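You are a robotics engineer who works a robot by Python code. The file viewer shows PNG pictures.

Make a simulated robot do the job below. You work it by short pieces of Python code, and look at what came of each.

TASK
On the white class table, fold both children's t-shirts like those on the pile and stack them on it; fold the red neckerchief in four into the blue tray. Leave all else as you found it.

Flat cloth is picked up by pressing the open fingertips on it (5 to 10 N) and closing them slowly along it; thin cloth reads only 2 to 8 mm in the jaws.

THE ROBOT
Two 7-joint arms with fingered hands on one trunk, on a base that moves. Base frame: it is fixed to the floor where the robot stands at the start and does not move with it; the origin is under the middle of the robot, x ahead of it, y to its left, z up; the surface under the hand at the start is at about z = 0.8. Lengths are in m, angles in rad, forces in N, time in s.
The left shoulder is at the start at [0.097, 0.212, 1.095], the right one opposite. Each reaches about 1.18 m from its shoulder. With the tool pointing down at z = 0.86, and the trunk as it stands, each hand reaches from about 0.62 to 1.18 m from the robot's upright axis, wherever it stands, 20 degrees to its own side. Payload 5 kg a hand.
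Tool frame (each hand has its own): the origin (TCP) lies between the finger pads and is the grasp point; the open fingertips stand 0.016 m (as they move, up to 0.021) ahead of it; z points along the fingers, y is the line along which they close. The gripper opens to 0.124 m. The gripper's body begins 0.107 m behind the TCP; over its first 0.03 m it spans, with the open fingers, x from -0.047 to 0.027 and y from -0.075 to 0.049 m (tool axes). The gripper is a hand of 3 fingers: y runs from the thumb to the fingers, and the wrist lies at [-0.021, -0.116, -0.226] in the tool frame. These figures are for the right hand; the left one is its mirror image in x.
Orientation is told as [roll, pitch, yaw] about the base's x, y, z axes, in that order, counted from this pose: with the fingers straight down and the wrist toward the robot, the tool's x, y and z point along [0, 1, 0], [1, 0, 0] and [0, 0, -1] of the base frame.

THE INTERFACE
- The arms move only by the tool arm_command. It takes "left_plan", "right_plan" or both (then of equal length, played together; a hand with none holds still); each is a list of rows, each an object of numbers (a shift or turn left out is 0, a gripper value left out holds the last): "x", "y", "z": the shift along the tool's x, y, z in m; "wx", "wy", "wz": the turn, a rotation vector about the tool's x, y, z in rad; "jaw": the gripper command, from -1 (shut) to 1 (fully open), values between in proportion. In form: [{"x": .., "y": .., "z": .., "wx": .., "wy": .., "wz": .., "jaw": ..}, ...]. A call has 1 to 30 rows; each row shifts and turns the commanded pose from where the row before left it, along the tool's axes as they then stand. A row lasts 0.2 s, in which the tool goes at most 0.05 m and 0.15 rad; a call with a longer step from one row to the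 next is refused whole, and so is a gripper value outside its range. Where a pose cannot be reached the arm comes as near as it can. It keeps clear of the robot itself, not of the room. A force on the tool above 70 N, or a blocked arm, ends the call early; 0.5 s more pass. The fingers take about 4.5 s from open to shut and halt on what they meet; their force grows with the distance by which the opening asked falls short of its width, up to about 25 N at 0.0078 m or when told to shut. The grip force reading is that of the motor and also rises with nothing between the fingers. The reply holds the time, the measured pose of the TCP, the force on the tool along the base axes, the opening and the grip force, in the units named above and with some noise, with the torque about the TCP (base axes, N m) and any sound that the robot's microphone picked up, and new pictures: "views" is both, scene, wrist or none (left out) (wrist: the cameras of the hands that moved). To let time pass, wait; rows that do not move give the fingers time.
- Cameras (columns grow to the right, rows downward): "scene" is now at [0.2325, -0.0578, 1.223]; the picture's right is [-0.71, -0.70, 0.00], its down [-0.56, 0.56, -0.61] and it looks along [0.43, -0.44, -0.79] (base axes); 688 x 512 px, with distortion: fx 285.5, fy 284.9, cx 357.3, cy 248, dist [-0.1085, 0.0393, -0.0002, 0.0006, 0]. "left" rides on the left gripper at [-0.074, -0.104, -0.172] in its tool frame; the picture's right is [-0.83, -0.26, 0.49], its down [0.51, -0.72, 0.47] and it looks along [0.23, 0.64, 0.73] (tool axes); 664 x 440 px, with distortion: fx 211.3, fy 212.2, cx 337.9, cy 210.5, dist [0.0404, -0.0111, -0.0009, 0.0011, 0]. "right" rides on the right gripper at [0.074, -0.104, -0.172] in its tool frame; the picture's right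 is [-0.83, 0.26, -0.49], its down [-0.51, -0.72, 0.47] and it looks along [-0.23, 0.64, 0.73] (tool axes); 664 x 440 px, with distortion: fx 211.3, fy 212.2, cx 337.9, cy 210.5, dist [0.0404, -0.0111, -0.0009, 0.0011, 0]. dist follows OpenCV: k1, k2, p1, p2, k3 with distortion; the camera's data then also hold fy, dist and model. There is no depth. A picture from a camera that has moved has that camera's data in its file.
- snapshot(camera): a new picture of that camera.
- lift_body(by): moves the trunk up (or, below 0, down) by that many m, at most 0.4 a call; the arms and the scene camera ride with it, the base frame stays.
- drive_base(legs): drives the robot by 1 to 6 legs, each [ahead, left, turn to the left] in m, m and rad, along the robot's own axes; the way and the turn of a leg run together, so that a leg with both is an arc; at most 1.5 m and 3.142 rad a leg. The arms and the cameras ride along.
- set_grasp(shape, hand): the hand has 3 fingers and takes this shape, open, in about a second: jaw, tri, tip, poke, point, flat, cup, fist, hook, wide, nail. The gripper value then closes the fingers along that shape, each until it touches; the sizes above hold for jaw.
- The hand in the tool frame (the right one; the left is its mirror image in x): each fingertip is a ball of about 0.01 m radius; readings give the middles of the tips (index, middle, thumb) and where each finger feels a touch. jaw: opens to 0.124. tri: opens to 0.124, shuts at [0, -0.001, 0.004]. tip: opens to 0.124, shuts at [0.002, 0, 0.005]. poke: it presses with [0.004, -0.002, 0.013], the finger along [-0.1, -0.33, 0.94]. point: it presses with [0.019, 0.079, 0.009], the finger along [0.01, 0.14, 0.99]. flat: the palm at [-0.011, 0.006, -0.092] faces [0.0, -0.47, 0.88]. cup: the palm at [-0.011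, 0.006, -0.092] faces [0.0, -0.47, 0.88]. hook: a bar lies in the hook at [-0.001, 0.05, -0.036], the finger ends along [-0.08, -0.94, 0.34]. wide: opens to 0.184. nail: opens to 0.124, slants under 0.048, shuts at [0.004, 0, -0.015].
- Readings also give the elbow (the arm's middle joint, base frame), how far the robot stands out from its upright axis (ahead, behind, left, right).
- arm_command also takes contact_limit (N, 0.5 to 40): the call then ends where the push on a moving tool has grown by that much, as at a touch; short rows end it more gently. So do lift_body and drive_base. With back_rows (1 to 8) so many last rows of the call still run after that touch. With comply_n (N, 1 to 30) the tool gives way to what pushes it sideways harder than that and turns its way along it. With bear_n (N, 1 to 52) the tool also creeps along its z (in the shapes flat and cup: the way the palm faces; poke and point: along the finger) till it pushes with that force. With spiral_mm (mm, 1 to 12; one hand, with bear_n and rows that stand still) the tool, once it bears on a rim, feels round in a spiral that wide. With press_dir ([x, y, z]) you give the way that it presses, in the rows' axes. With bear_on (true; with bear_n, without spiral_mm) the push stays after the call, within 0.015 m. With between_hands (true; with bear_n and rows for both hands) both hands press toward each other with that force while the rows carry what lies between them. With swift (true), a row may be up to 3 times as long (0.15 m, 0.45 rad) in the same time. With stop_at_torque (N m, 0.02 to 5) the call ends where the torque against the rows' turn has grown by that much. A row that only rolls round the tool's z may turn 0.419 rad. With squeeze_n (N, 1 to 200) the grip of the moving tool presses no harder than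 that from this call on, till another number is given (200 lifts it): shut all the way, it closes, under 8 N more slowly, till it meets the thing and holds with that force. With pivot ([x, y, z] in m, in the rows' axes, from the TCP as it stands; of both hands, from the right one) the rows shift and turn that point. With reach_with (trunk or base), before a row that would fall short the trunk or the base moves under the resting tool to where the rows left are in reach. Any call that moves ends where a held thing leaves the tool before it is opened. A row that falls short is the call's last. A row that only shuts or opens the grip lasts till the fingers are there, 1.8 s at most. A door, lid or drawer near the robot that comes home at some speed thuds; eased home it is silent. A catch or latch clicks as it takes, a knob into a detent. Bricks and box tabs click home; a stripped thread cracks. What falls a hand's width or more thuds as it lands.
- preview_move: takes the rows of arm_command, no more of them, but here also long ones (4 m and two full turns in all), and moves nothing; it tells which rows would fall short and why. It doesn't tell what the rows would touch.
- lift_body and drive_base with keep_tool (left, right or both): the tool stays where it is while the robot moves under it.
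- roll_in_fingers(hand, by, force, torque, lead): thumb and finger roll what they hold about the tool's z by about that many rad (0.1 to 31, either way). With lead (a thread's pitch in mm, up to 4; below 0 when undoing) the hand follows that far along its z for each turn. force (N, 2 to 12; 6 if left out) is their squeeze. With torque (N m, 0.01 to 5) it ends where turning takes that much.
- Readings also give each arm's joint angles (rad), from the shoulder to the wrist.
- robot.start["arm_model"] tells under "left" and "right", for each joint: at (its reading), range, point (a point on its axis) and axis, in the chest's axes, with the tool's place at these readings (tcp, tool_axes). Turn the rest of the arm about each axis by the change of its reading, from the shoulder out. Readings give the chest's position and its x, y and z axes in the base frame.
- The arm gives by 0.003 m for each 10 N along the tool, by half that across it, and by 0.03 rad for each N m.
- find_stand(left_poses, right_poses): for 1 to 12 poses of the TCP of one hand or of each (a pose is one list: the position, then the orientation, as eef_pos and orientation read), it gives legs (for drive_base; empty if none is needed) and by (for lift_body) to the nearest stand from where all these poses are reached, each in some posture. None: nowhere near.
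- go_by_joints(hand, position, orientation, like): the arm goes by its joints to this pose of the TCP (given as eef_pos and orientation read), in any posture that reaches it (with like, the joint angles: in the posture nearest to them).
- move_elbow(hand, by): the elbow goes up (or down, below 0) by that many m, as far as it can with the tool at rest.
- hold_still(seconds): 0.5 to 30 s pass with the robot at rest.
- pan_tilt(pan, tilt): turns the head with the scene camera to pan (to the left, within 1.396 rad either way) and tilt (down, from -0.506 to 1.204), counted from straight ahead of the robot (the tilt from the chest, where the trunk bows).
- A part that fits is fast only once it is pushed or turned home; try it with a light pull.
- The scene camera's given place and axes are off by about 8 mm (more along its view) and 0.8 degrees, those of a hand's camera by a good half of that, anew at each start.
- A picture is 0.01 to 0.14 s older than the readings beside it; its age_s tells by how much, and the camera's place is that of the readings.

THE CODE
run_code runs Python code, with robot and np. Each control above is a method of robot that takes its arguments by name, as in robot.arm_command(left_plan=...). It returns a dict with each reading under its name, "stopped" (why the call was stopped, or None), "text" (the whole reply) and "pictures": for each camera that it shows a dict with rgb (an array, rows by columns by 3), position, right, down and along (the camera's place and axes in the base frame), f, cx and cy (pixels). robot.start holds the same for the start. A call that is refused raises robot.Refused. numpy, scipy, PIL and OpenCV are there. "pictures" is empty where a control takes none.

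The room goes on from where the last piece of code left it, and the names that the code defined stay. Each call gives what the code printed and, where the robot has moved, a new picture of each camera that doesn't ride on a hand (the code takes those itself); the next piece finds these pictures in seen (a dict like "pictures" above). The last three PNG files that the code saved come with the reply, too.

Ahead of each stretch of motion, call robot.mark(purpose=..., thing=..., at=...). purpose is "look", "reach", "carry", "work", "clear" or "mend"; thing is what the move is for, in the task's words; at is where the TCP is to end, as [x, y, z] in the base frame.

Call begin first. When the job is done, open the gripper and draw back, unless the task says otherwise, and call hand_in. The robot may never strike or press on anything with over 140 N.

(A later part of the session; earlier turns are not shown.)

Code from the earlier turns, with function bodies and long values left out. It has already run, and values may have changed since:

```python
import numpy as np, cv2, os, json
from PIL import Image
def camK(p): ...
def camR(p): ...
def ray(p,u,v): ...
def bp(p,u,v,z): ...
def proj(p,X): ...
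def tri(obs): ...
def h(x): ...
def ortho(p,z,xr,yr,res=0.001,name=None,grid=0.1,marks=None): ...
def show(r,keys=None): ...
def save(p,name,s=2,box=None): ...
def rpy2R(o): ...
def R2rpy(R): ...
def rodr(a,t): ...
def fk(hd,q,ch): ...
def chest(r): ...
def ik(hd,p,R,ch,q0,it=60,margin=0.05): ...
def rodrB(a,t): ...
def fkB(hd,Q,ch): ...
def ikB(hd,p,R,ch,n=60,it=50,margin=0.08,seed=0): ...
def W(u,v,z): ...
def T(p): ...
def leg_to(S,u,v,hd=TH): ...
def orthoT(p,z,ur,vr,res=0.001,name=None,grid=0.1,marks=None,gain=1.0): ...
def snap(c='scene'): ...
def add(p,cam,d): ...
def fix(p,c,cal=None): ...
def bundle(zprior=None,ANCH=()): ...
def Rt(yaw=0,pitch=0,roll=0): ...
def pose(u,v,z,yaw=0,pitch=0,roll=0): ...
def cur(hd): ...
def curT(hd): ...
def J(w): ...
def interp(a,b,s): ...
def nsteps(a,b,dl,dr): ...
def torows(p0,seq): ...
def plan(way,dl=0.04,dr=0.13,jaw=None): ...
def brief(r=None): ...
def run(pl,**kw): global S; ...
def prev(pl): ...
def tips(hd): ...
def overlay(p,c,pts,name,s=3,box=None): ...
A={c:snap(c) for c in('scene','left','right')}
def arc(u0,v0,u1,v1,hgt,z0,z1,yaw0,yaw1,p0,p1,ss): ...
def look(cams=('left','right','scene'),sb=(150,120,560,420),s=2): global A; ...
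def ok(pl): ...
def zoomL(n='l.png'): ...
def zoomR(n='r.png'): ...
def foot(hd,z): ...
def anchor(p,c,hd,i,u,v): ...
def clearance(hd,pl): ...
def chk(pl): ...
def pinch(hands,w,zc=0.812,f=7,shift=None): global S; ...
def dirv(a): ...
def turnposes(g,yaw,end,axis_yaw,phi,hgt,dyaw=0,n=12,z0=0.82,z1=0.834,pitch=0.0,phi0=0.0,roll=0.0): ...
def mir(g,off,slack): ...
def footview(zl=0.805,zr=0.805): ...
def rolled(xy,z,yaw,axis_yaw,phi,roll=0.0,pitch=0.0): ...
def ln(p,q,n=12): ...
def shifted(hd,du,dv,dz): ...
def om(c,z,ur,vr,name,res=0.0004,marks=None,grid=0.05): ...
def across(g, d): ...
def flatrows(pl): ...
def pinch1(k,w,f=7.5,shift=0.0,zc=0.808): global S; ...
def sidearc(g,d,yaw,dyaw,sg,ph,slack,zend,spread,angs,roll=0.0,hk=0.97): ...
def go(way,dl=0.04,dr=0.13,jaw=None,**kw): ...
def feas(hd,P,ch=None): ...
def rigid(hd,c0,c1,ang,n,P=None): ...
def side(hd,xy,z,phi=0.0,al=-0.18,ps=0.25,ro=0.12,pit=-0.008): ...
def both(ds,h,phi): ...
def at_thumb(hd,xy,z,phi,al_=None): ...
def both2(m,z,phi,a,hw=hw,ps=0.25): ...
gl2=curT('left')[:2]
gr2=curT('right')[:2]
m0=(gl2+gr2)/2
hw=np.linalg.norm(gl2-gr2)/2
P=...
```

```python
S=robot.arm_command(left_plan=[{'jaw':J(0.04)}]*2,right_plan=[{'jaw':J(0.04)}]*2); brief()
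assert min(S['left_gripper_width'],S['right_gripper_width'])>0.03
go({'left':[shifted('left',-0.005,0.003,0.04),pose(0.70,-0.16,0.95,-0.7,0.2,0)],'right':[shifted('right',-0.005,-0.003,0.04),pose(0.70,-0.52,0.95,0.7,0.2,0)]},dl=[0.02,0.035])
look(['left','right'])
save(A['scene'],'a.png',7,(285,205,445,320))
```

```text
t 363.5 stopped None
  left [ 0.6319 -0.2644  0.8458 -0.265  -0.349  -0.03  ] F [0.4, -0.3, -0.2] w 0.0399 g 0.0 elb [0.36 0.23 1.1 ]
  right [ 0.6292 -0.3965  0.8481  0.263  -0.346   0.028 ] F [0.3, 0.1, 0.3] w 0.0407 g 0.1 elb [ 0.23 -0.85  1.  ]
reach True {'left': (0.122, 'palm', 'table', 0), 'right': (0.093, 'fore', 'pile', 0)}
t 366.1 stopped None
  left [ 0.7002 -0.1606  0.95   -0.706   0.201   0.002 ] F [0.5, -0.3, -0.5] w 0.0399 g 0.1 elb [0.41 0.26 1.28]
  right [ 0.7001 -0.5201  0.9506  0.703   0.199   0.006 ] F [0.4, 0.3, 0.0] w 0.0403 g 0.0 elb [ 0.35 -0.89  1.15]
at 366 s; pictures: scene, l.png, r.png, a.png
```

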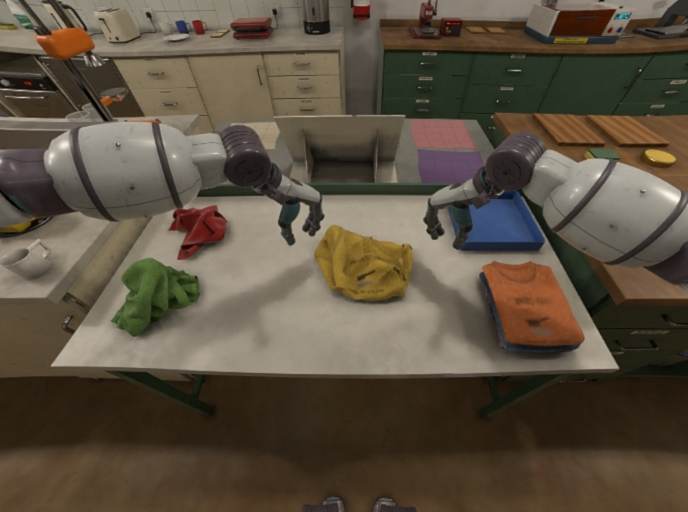

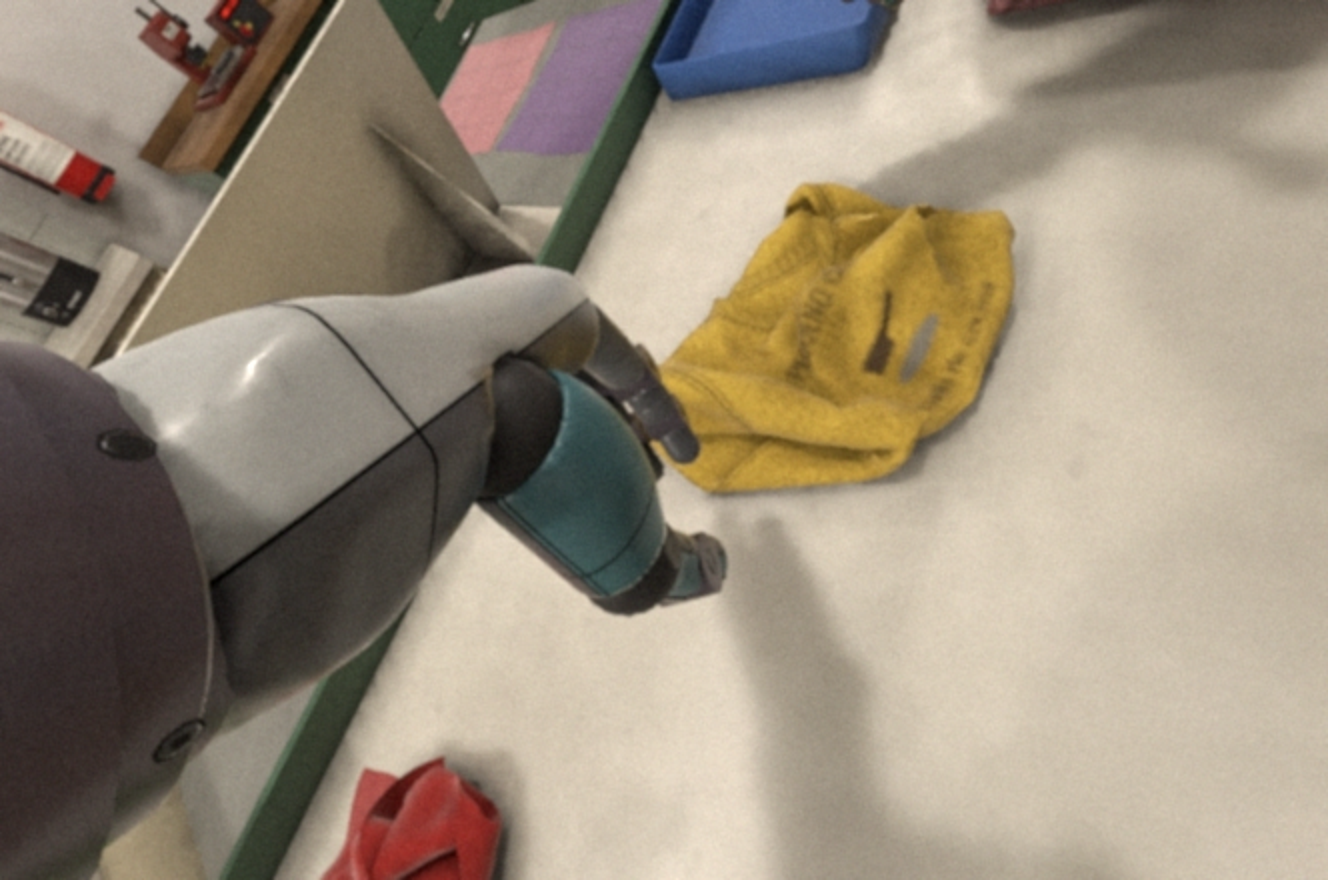

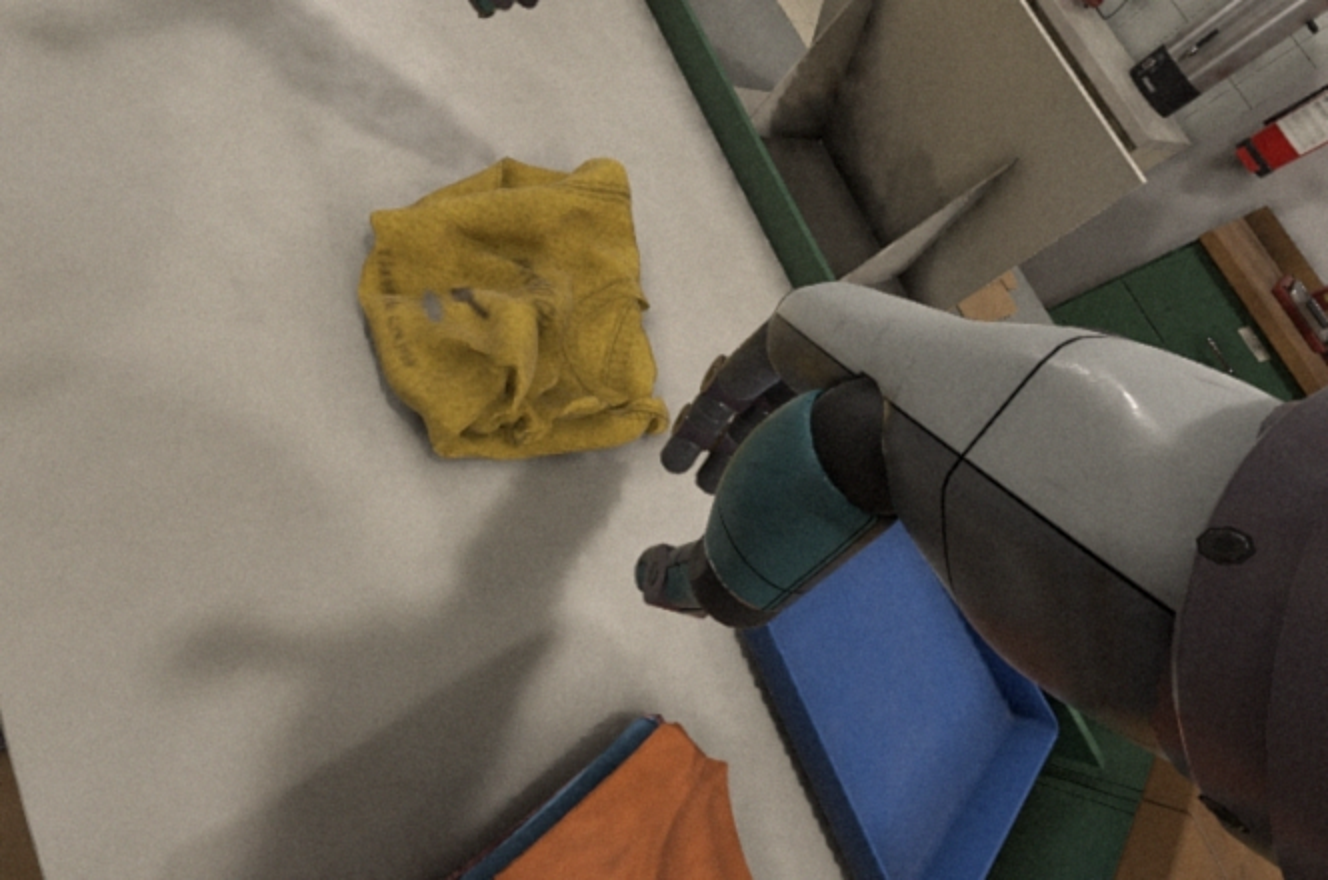

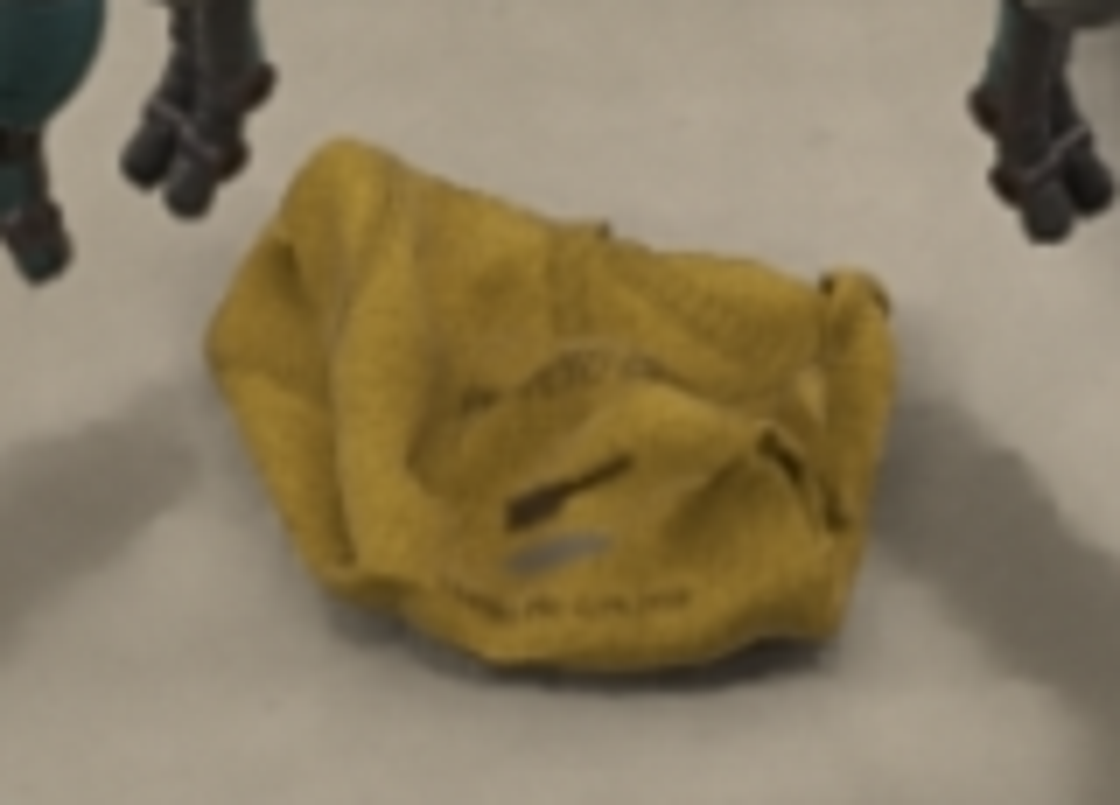

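```python
def om3(z,ur,vr,res=0.0004,cams=('left','right','scene'),name='t.png',grid=0.05,marks=None):
    ims=[]
    for c in cams:
        om(c,z,ur,vr,name,res,grid=grid,marks=marks); ims.append(np.array(Image.open(name).convert('RGB')))
    Image.fromarray(np.hstack(ims)).save(name)
om3(0.82,(0.56,0.92),(-0.50,-0.14),0.0004,('left','right'),'t.png')
om3(0.82,(0.56,0.92),(-0.50,-0.14),0.0004,('scene',),'o.png')
```

```text
at 366 s; pictures: t.png, o.png
```

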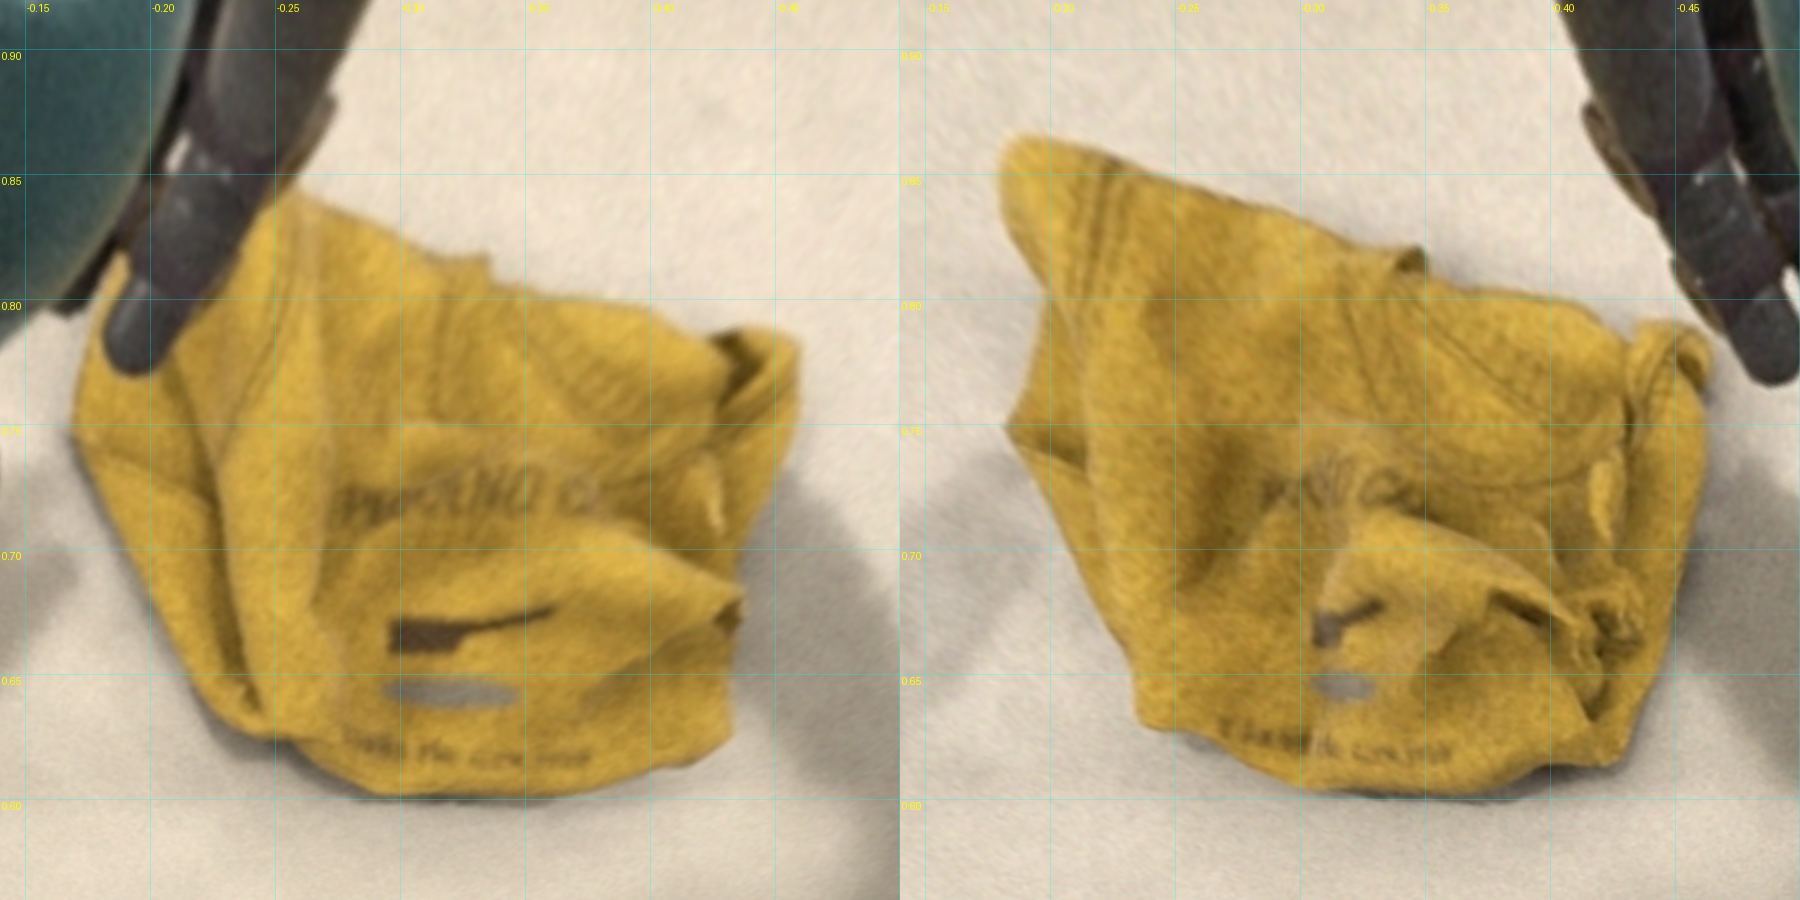

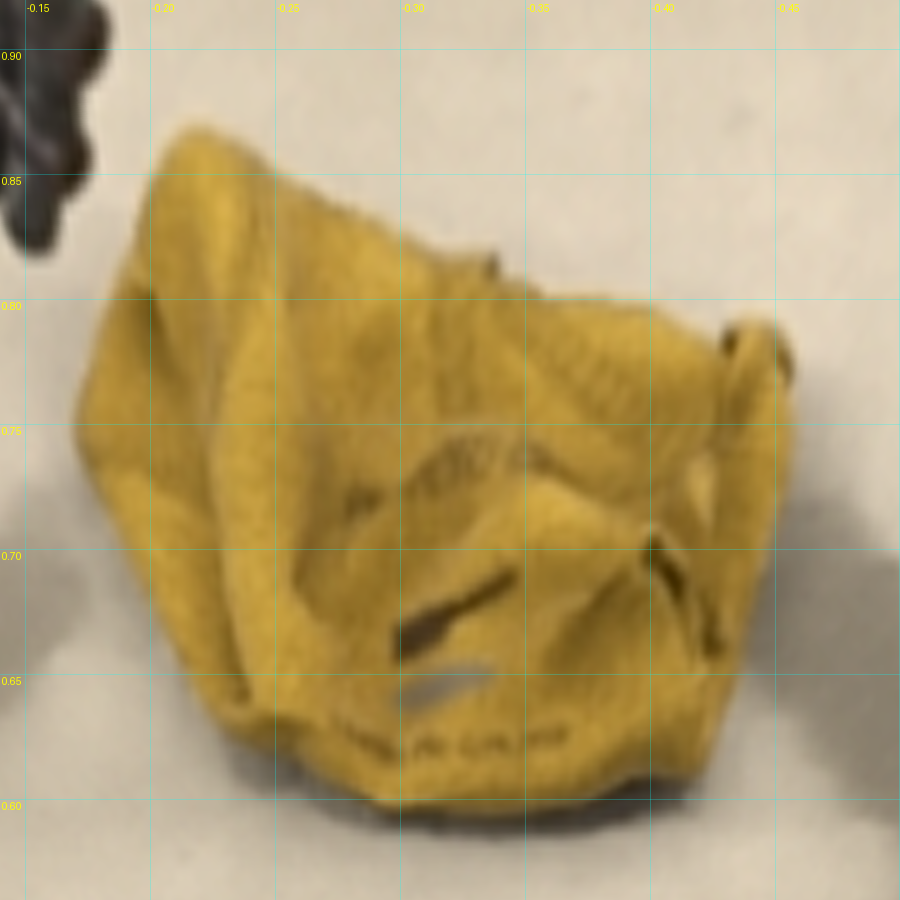

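```python
save(A['right'],'r.png',8,(190,130,350,240))
save(A['left'],'l.png',6,(320,80,520,260))
```

```text
at 366 s; pictures: r.png, l.png
```

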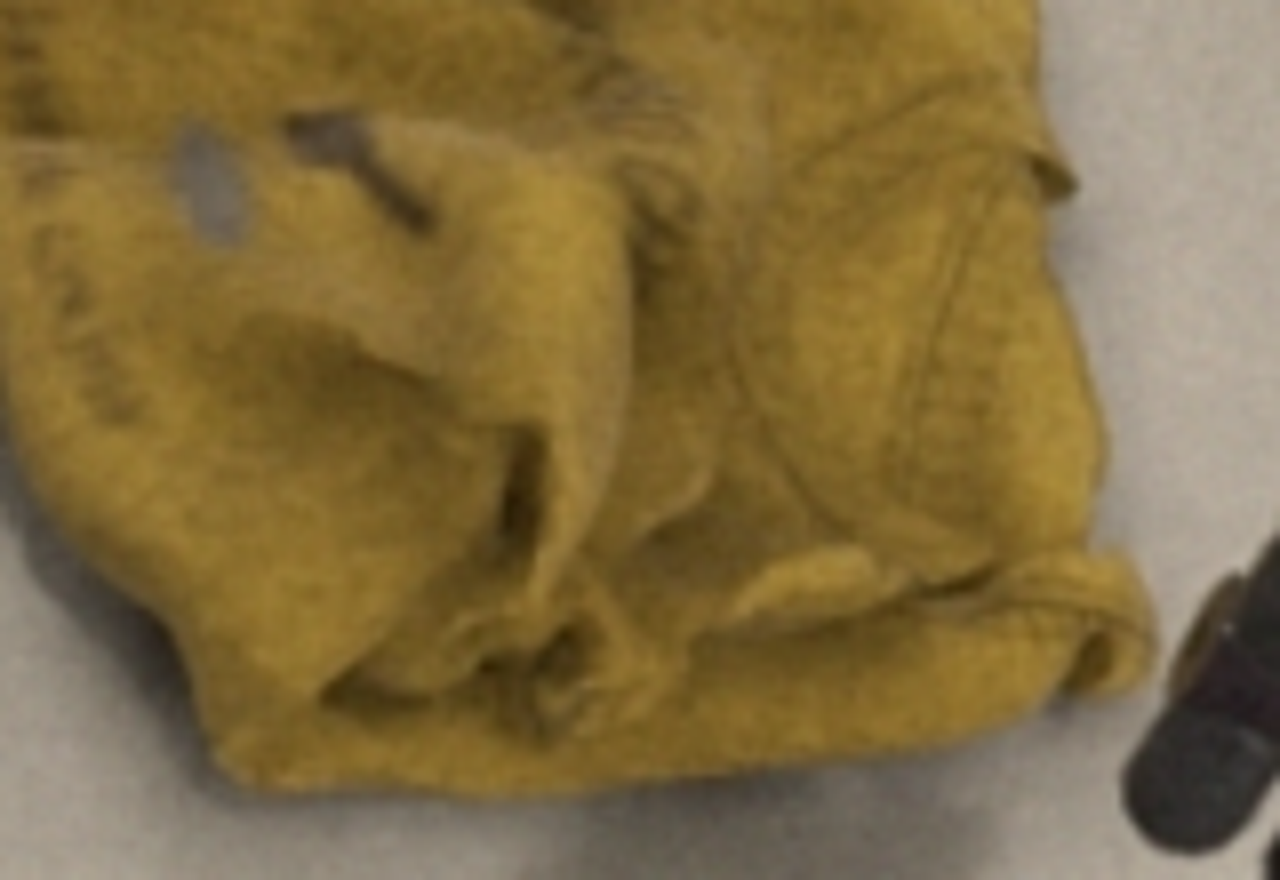

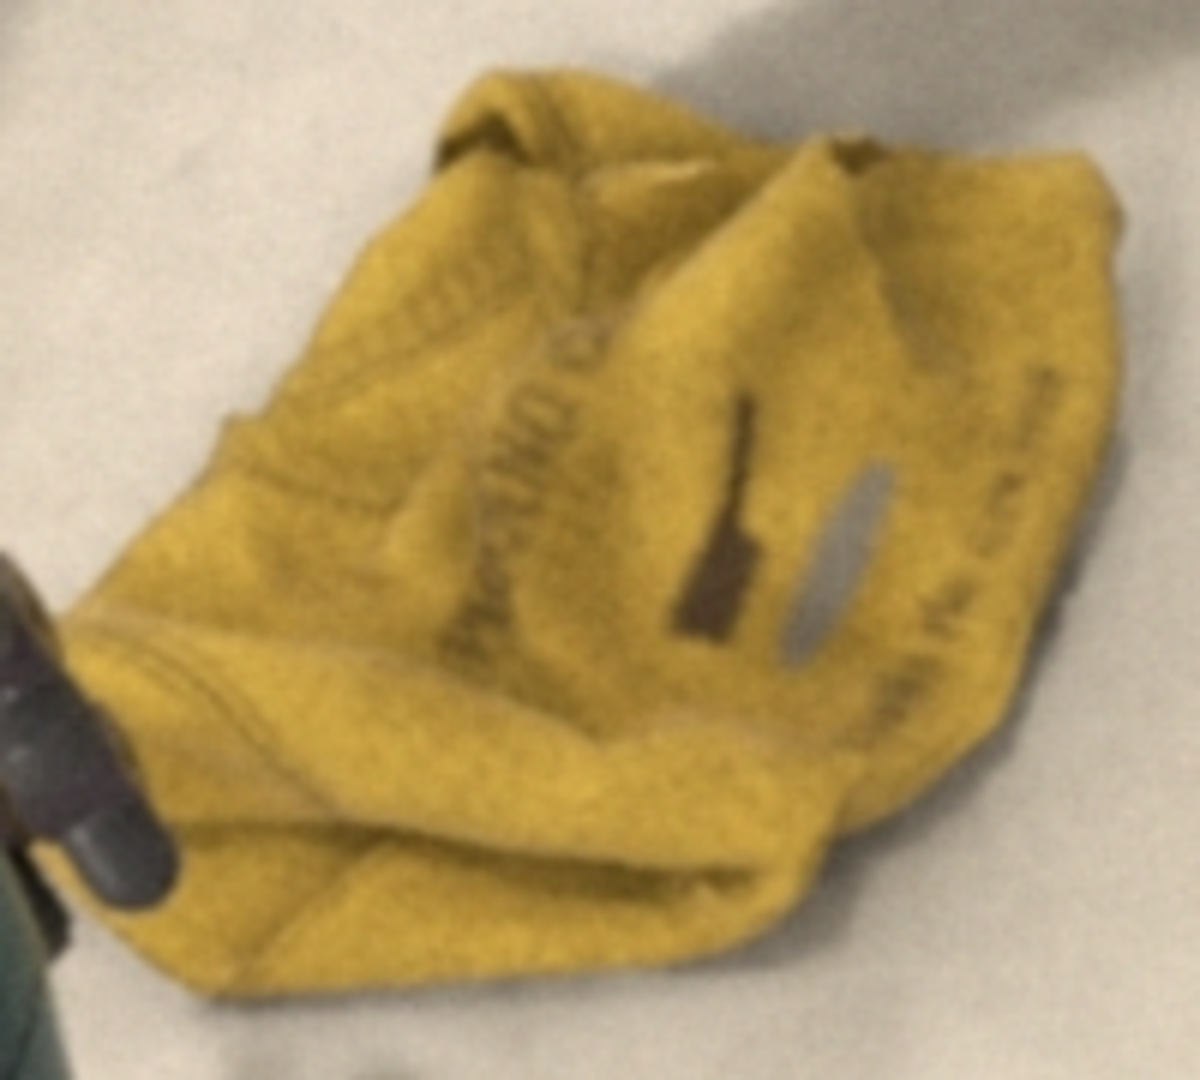

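```python
Lc,Rc,Sc=[fix(A[c],c) for c in ('left','right','scene')]
for o in ([(Rc,190+600/8,130+690/8),(Sc,285+838/7,205+520/7)],[(Rc,190+530/8,130+430/8),(Sc,285+770/7,205+432/7),(Lc,320+835/6,80+145/6)]):
    X,e=tri(o); print(T(X).round(3),e)
robot.mark(purpose='mend',thing='yellow t-shirt',at=[float(x) for x in W(0.835,-0.243,0.82)])
go({'left':[pose(0.80,-0.22,0.90,-1.5,0.05,0),pose(0.835,-0.243,0.865,-1.9,0.012,0)],'right':[pose(0.68,-0.46,0.91,0.35,0.05,0),pose(0.668,-0.427,0.885,0.1,0.012,0.1)]},dl=0.03,dr=0.14,jaw={'left':J(0.036),'right':J(0.036)})
look(['left','right'])
mk=[t[:2] for t in tips('left')]+[t[:2] for t in tips('right')]
om3(0.822,(0.58,0.90),(-0.48,-0.16),0.0004,('left','right'),'t.png',marks=mk)
```

```text
[ 0.678 -0.428  0.799] [0.0037, 0.0037]
[ 0.67  -0.397  0.864] [0.0016, 0.0004, 0.0018]
reach True {'left': (0.143, 'palm', 'table', 8), 'right': (0.141, 'fore', 'pile', 8)}
t 369.1 stopped None
  left [ 8.365e-01 -2.426e-01  8.652e-01 -1.892e+00  9.000e-03 -1.000e-03] F [0.3, -0.3, -0.1] w 0.0357 g 0.0 elb [0.52 0.08 1.19]
  right [ 0.6684 -0.4272  0.8841  0.099   0.013   0.099 ] F [0.2, 0.2, 0.2] w 0.0372 g 0.0 elb [ 0.32 -0.85  1.06]
at 369 s; pictures: scene, l.png, r.png, t.png
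```

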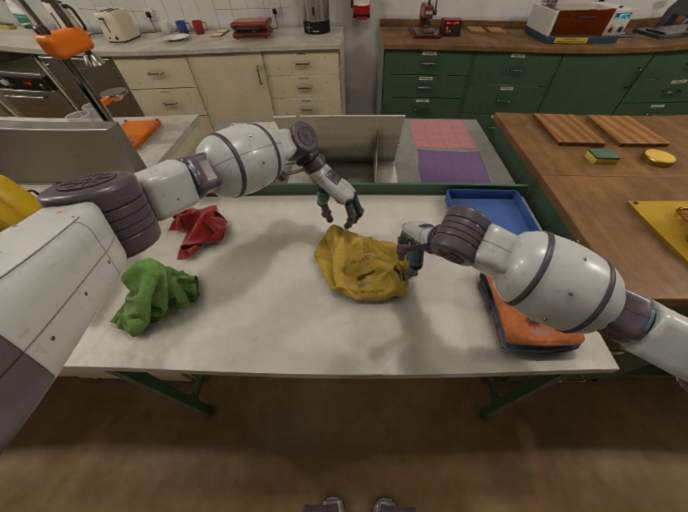

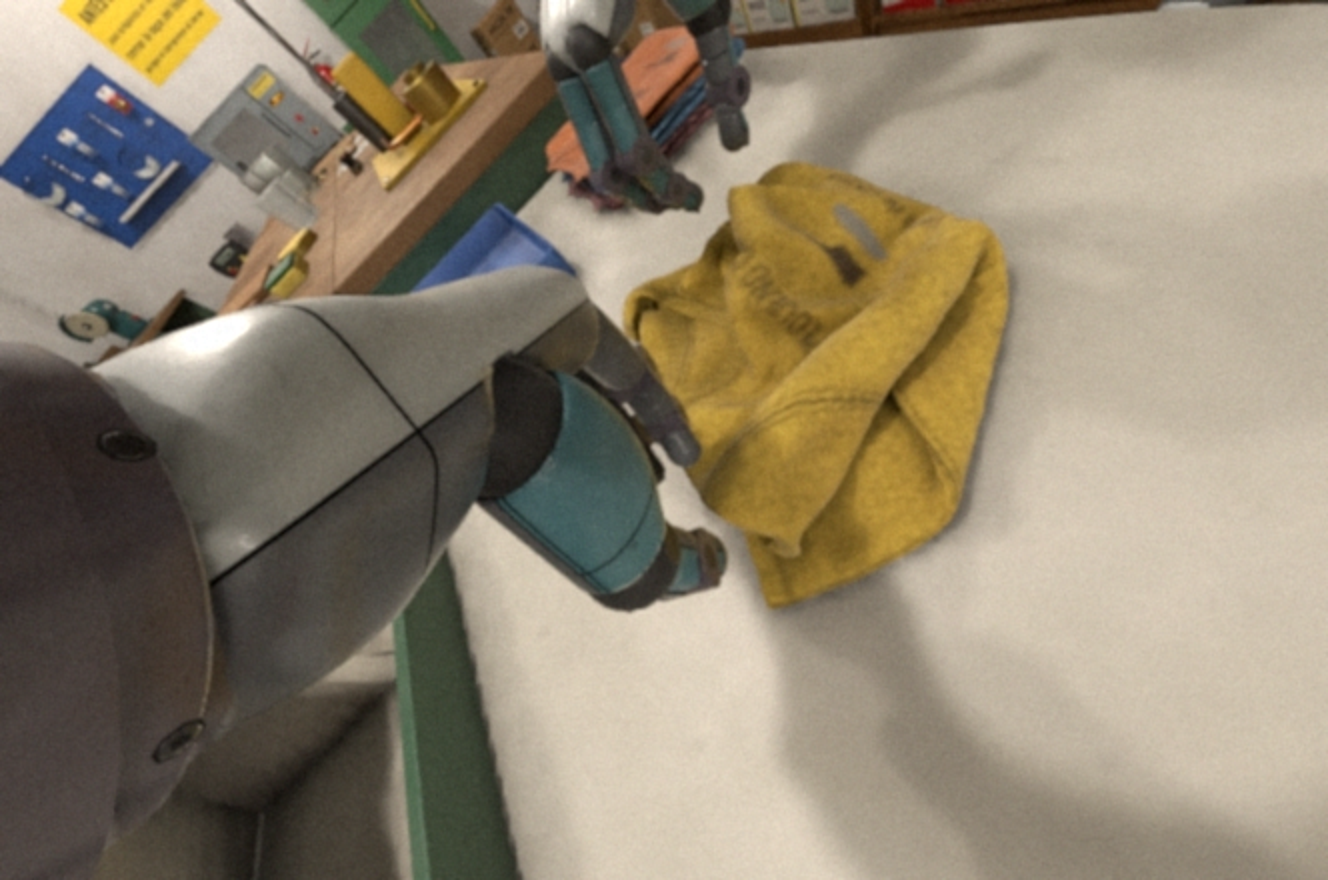

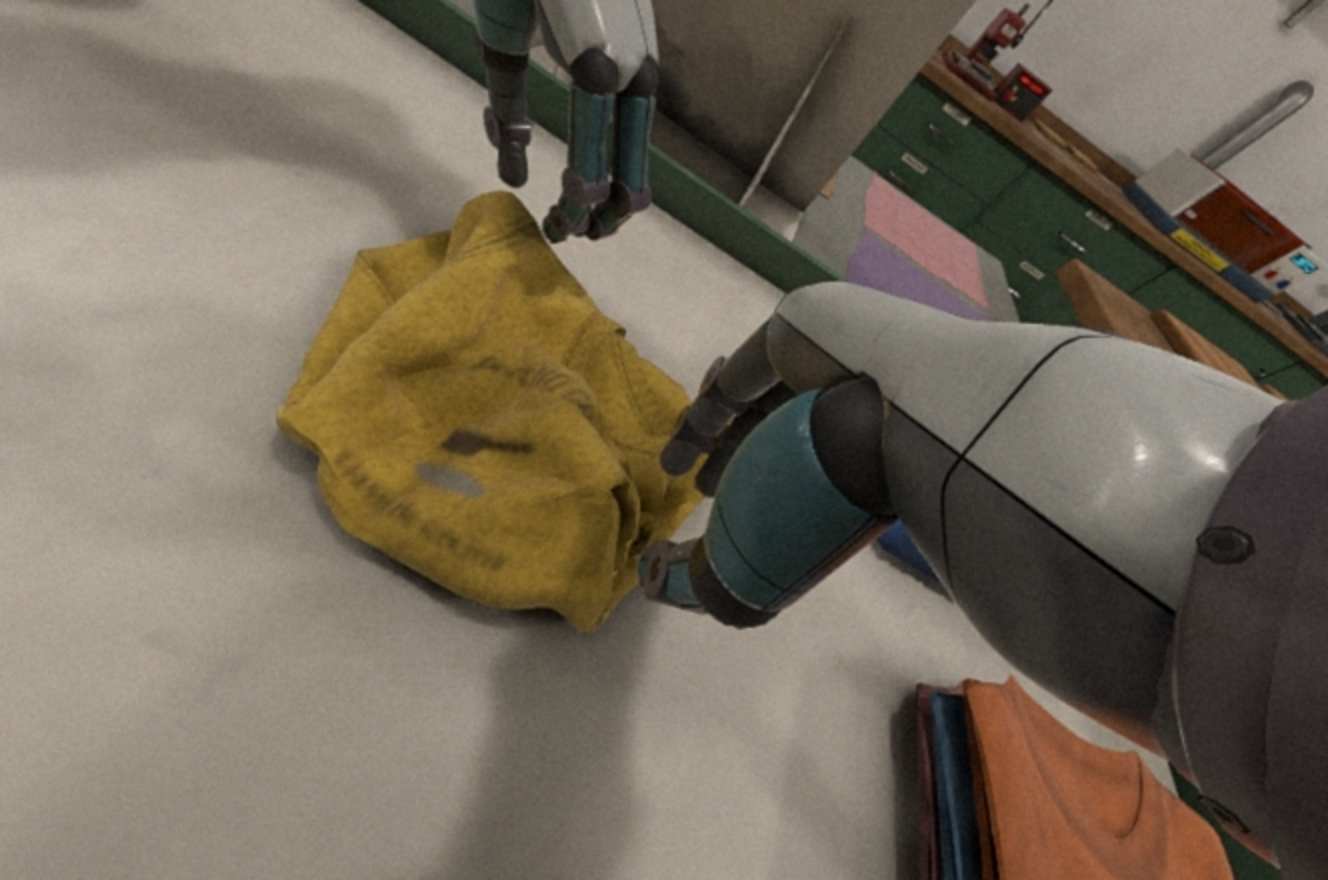

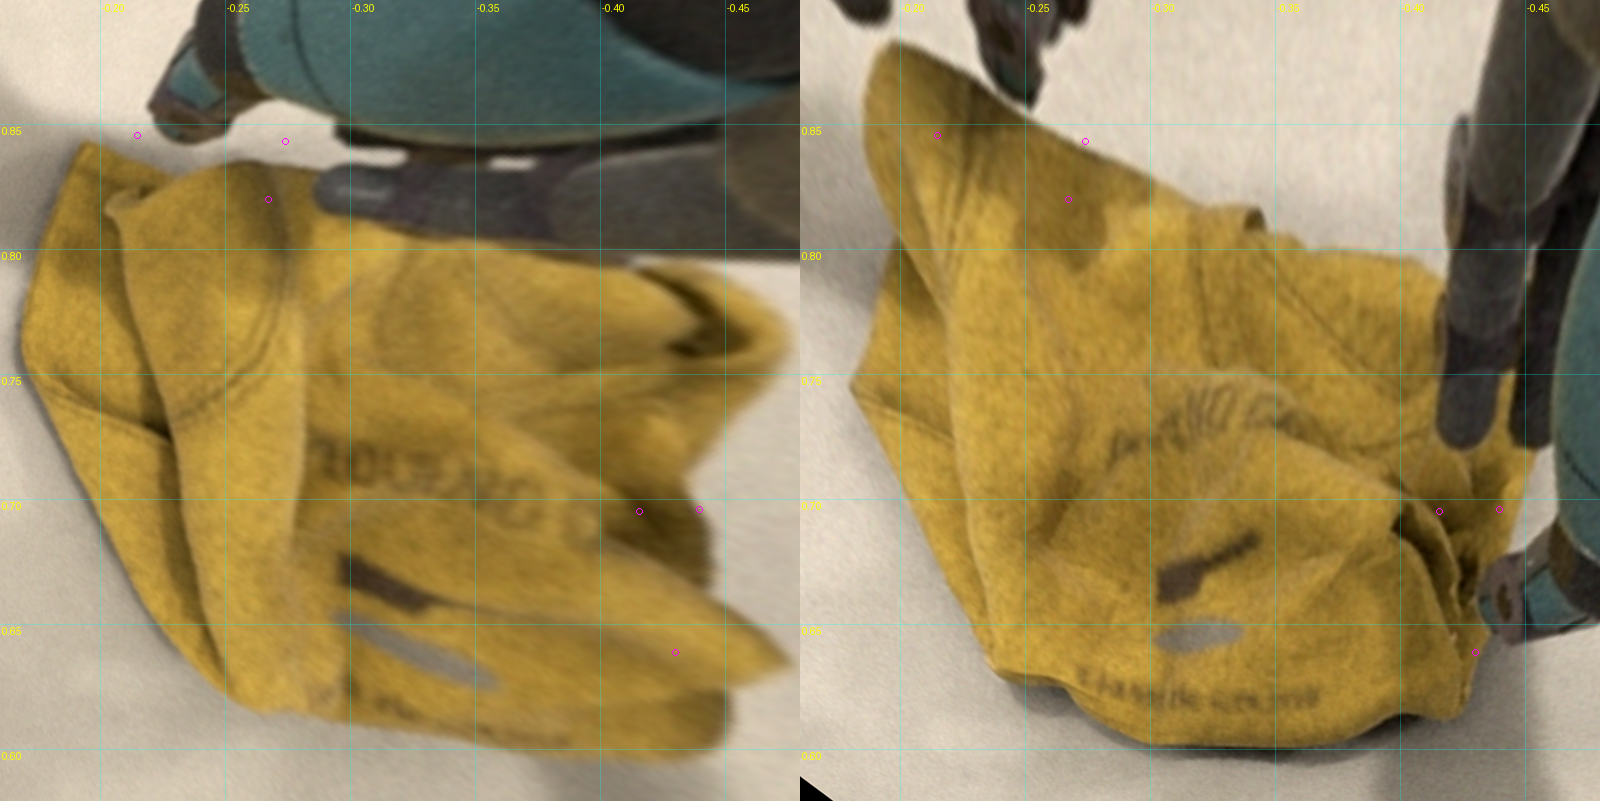

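```python
go({'left':[pose(0.833,-0.246,0.828,-1.9,0.012,0)]},dl=0.012)
S=robot.arm_command(left_plan=[{'jaw':-1}]*2); brief()
go({'left':[pose(0.835,-0.235,0.87,-1.9,0.012,0),pose(0.85,-0.10,0.94,-1.9,0.012,0)],'right':[pose(0.668,-0.44,0.90,0.3,0.012,0.1),pose(0.68,-0.49,0.93,0.7,0.1,0.0)]},dl=[0.015,0.025])
look(['left','right'])
save(A['scene'],'a.png',6,(260,190,450,320))
```

```text
reach True {'left': (0.106, 'palm', 'table', 3)}
t 370.9 stopped None
  left [ 0.8322 -0.2455  0.8279 -1.901   0.008  -0.002 ] F [0.4, -0.4, -0.5] w 0.0357 g 0.2 elb [0.52 0.07 1.16]
  right [ 0.6685 -0.4272  0.884   0.099   0.013   0.099 ] F [0.1, 0.1, 0.2] w 0.0372 g 0.1 elb [ 0.32 -0.85  1.06]
t 373.8 stopped None
  left [ 0.832  -0.2455  0.8276 -1.901   0.008  -0.002 ] F [0.0, -0.5, -0.3] w 0.0 g 25.4 elb [0.52 0.07 1.16]
  right [ 0.6685 -0.4272  0.8839  0.099   0.013   0.099 ] F [0.0, 0.2, 0.2] w 0.0372 g 0.1 elb [ 0.32 -0.85  1.06]
reach True {'left': (0.12, 'palm', 'table', 0), 'right': (0.146, 'elbow', 'bench', 0)}
t 376.7 stopped None
  left [ 0.8498 -0.1007  0.9416 -1.9     0.021   0.005 ] F [0.2, -0.7, -0.5] w 0.0 g 25.4 elb [0.49 0.15 1.23]
  right [ 0.68   -0.4907  0.9301  0.7     0.099   0.    ] F [0.3, 0.1, 0.1] w 0.0372 g 0.1 elb [ 0.33 -0.9   1.14]
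at 377 s; pictures: scene, l.png, r.png, a.png
```

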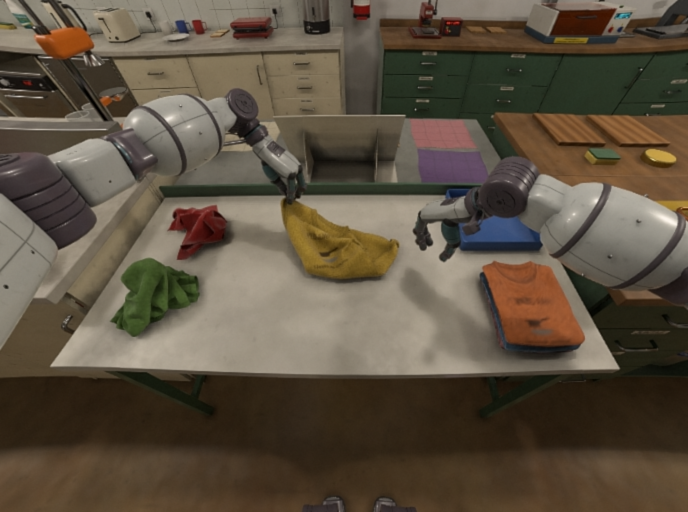

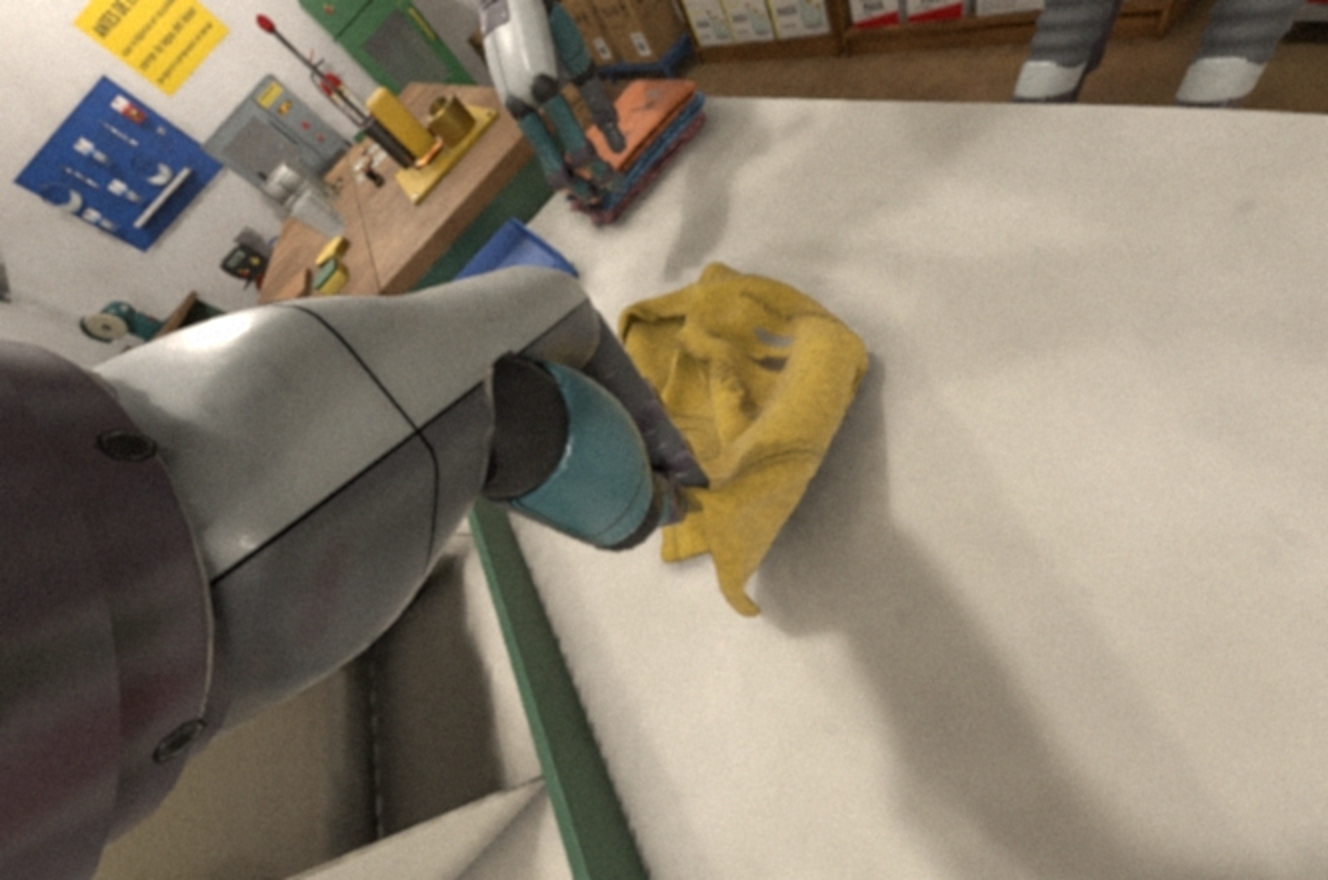

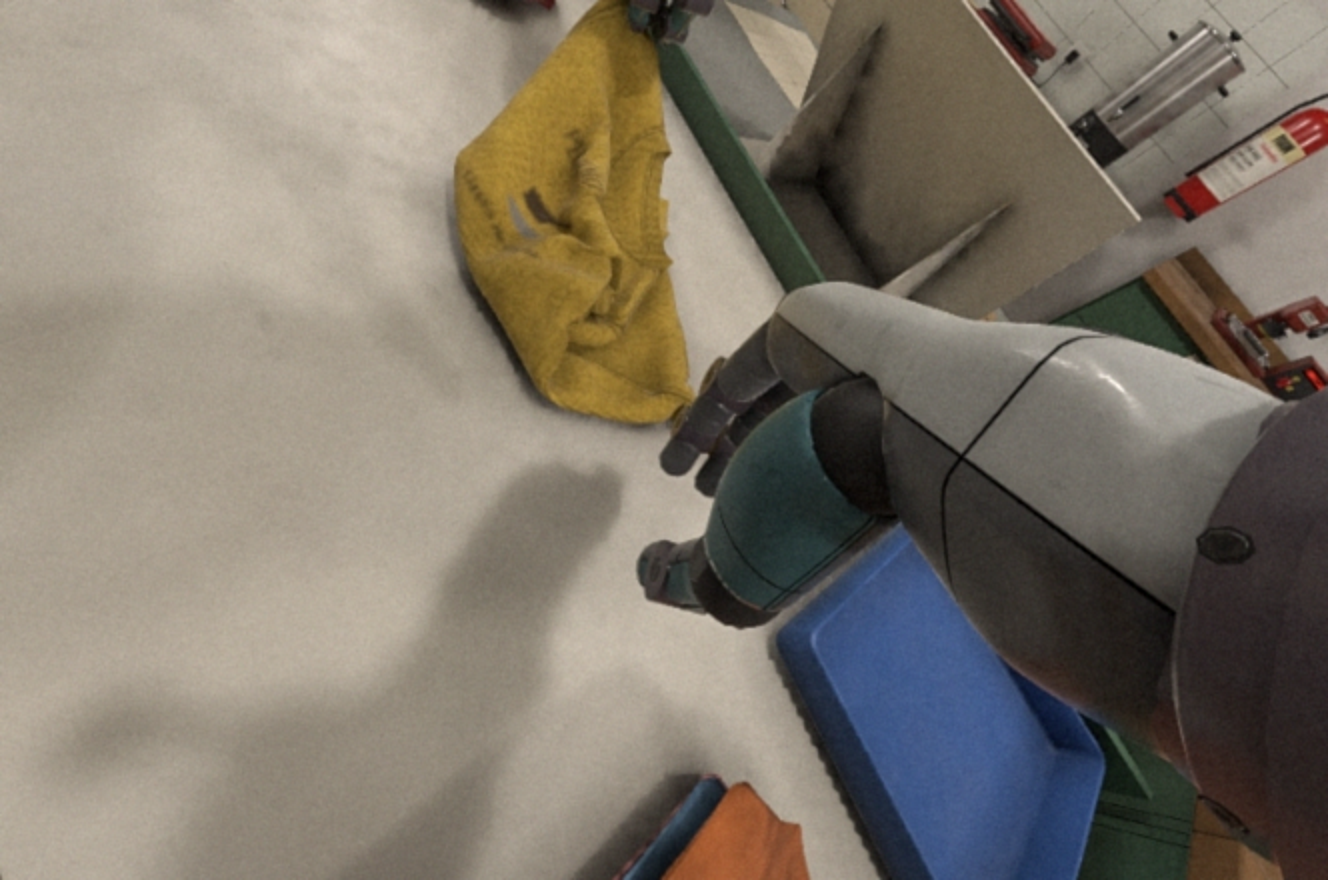

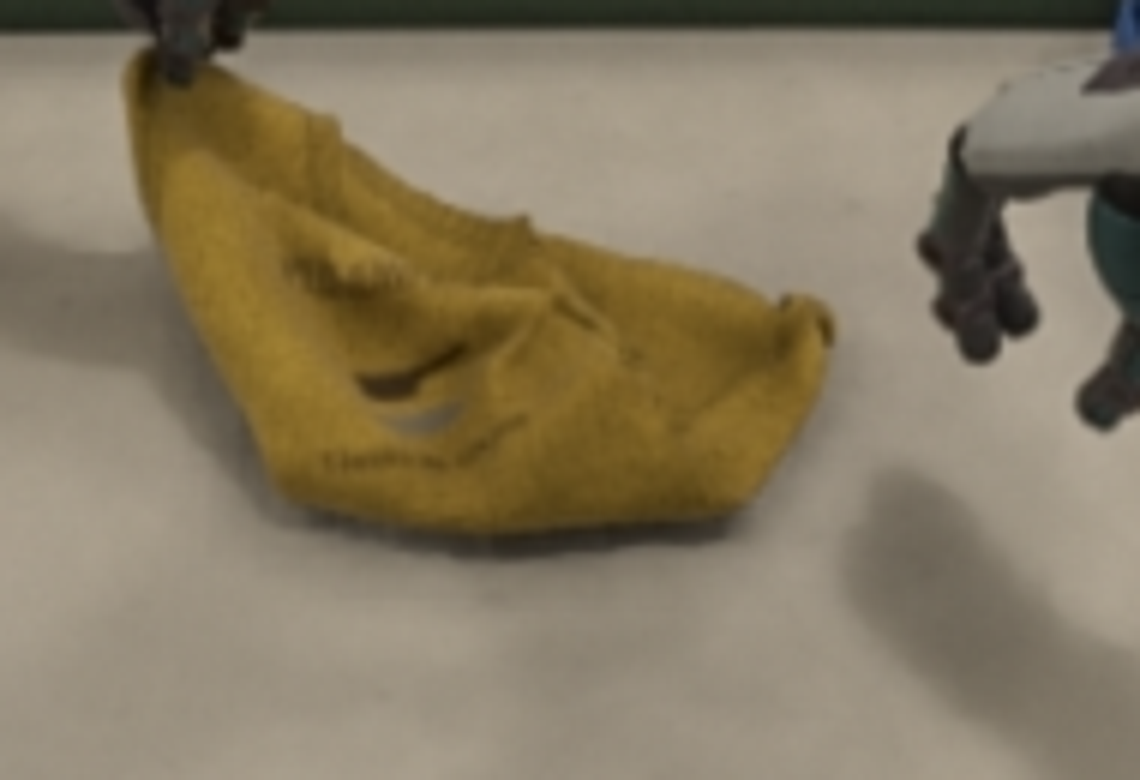

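```python
save(A['right'],'r.png',8,(240,80,360,200))
om3(0.83,(0.64,0.88),(-0.42,-0.16),0.0004,('left','right','scene'),'t.png')
```

```text
at 377 s; pictures: r.png, t.png
```

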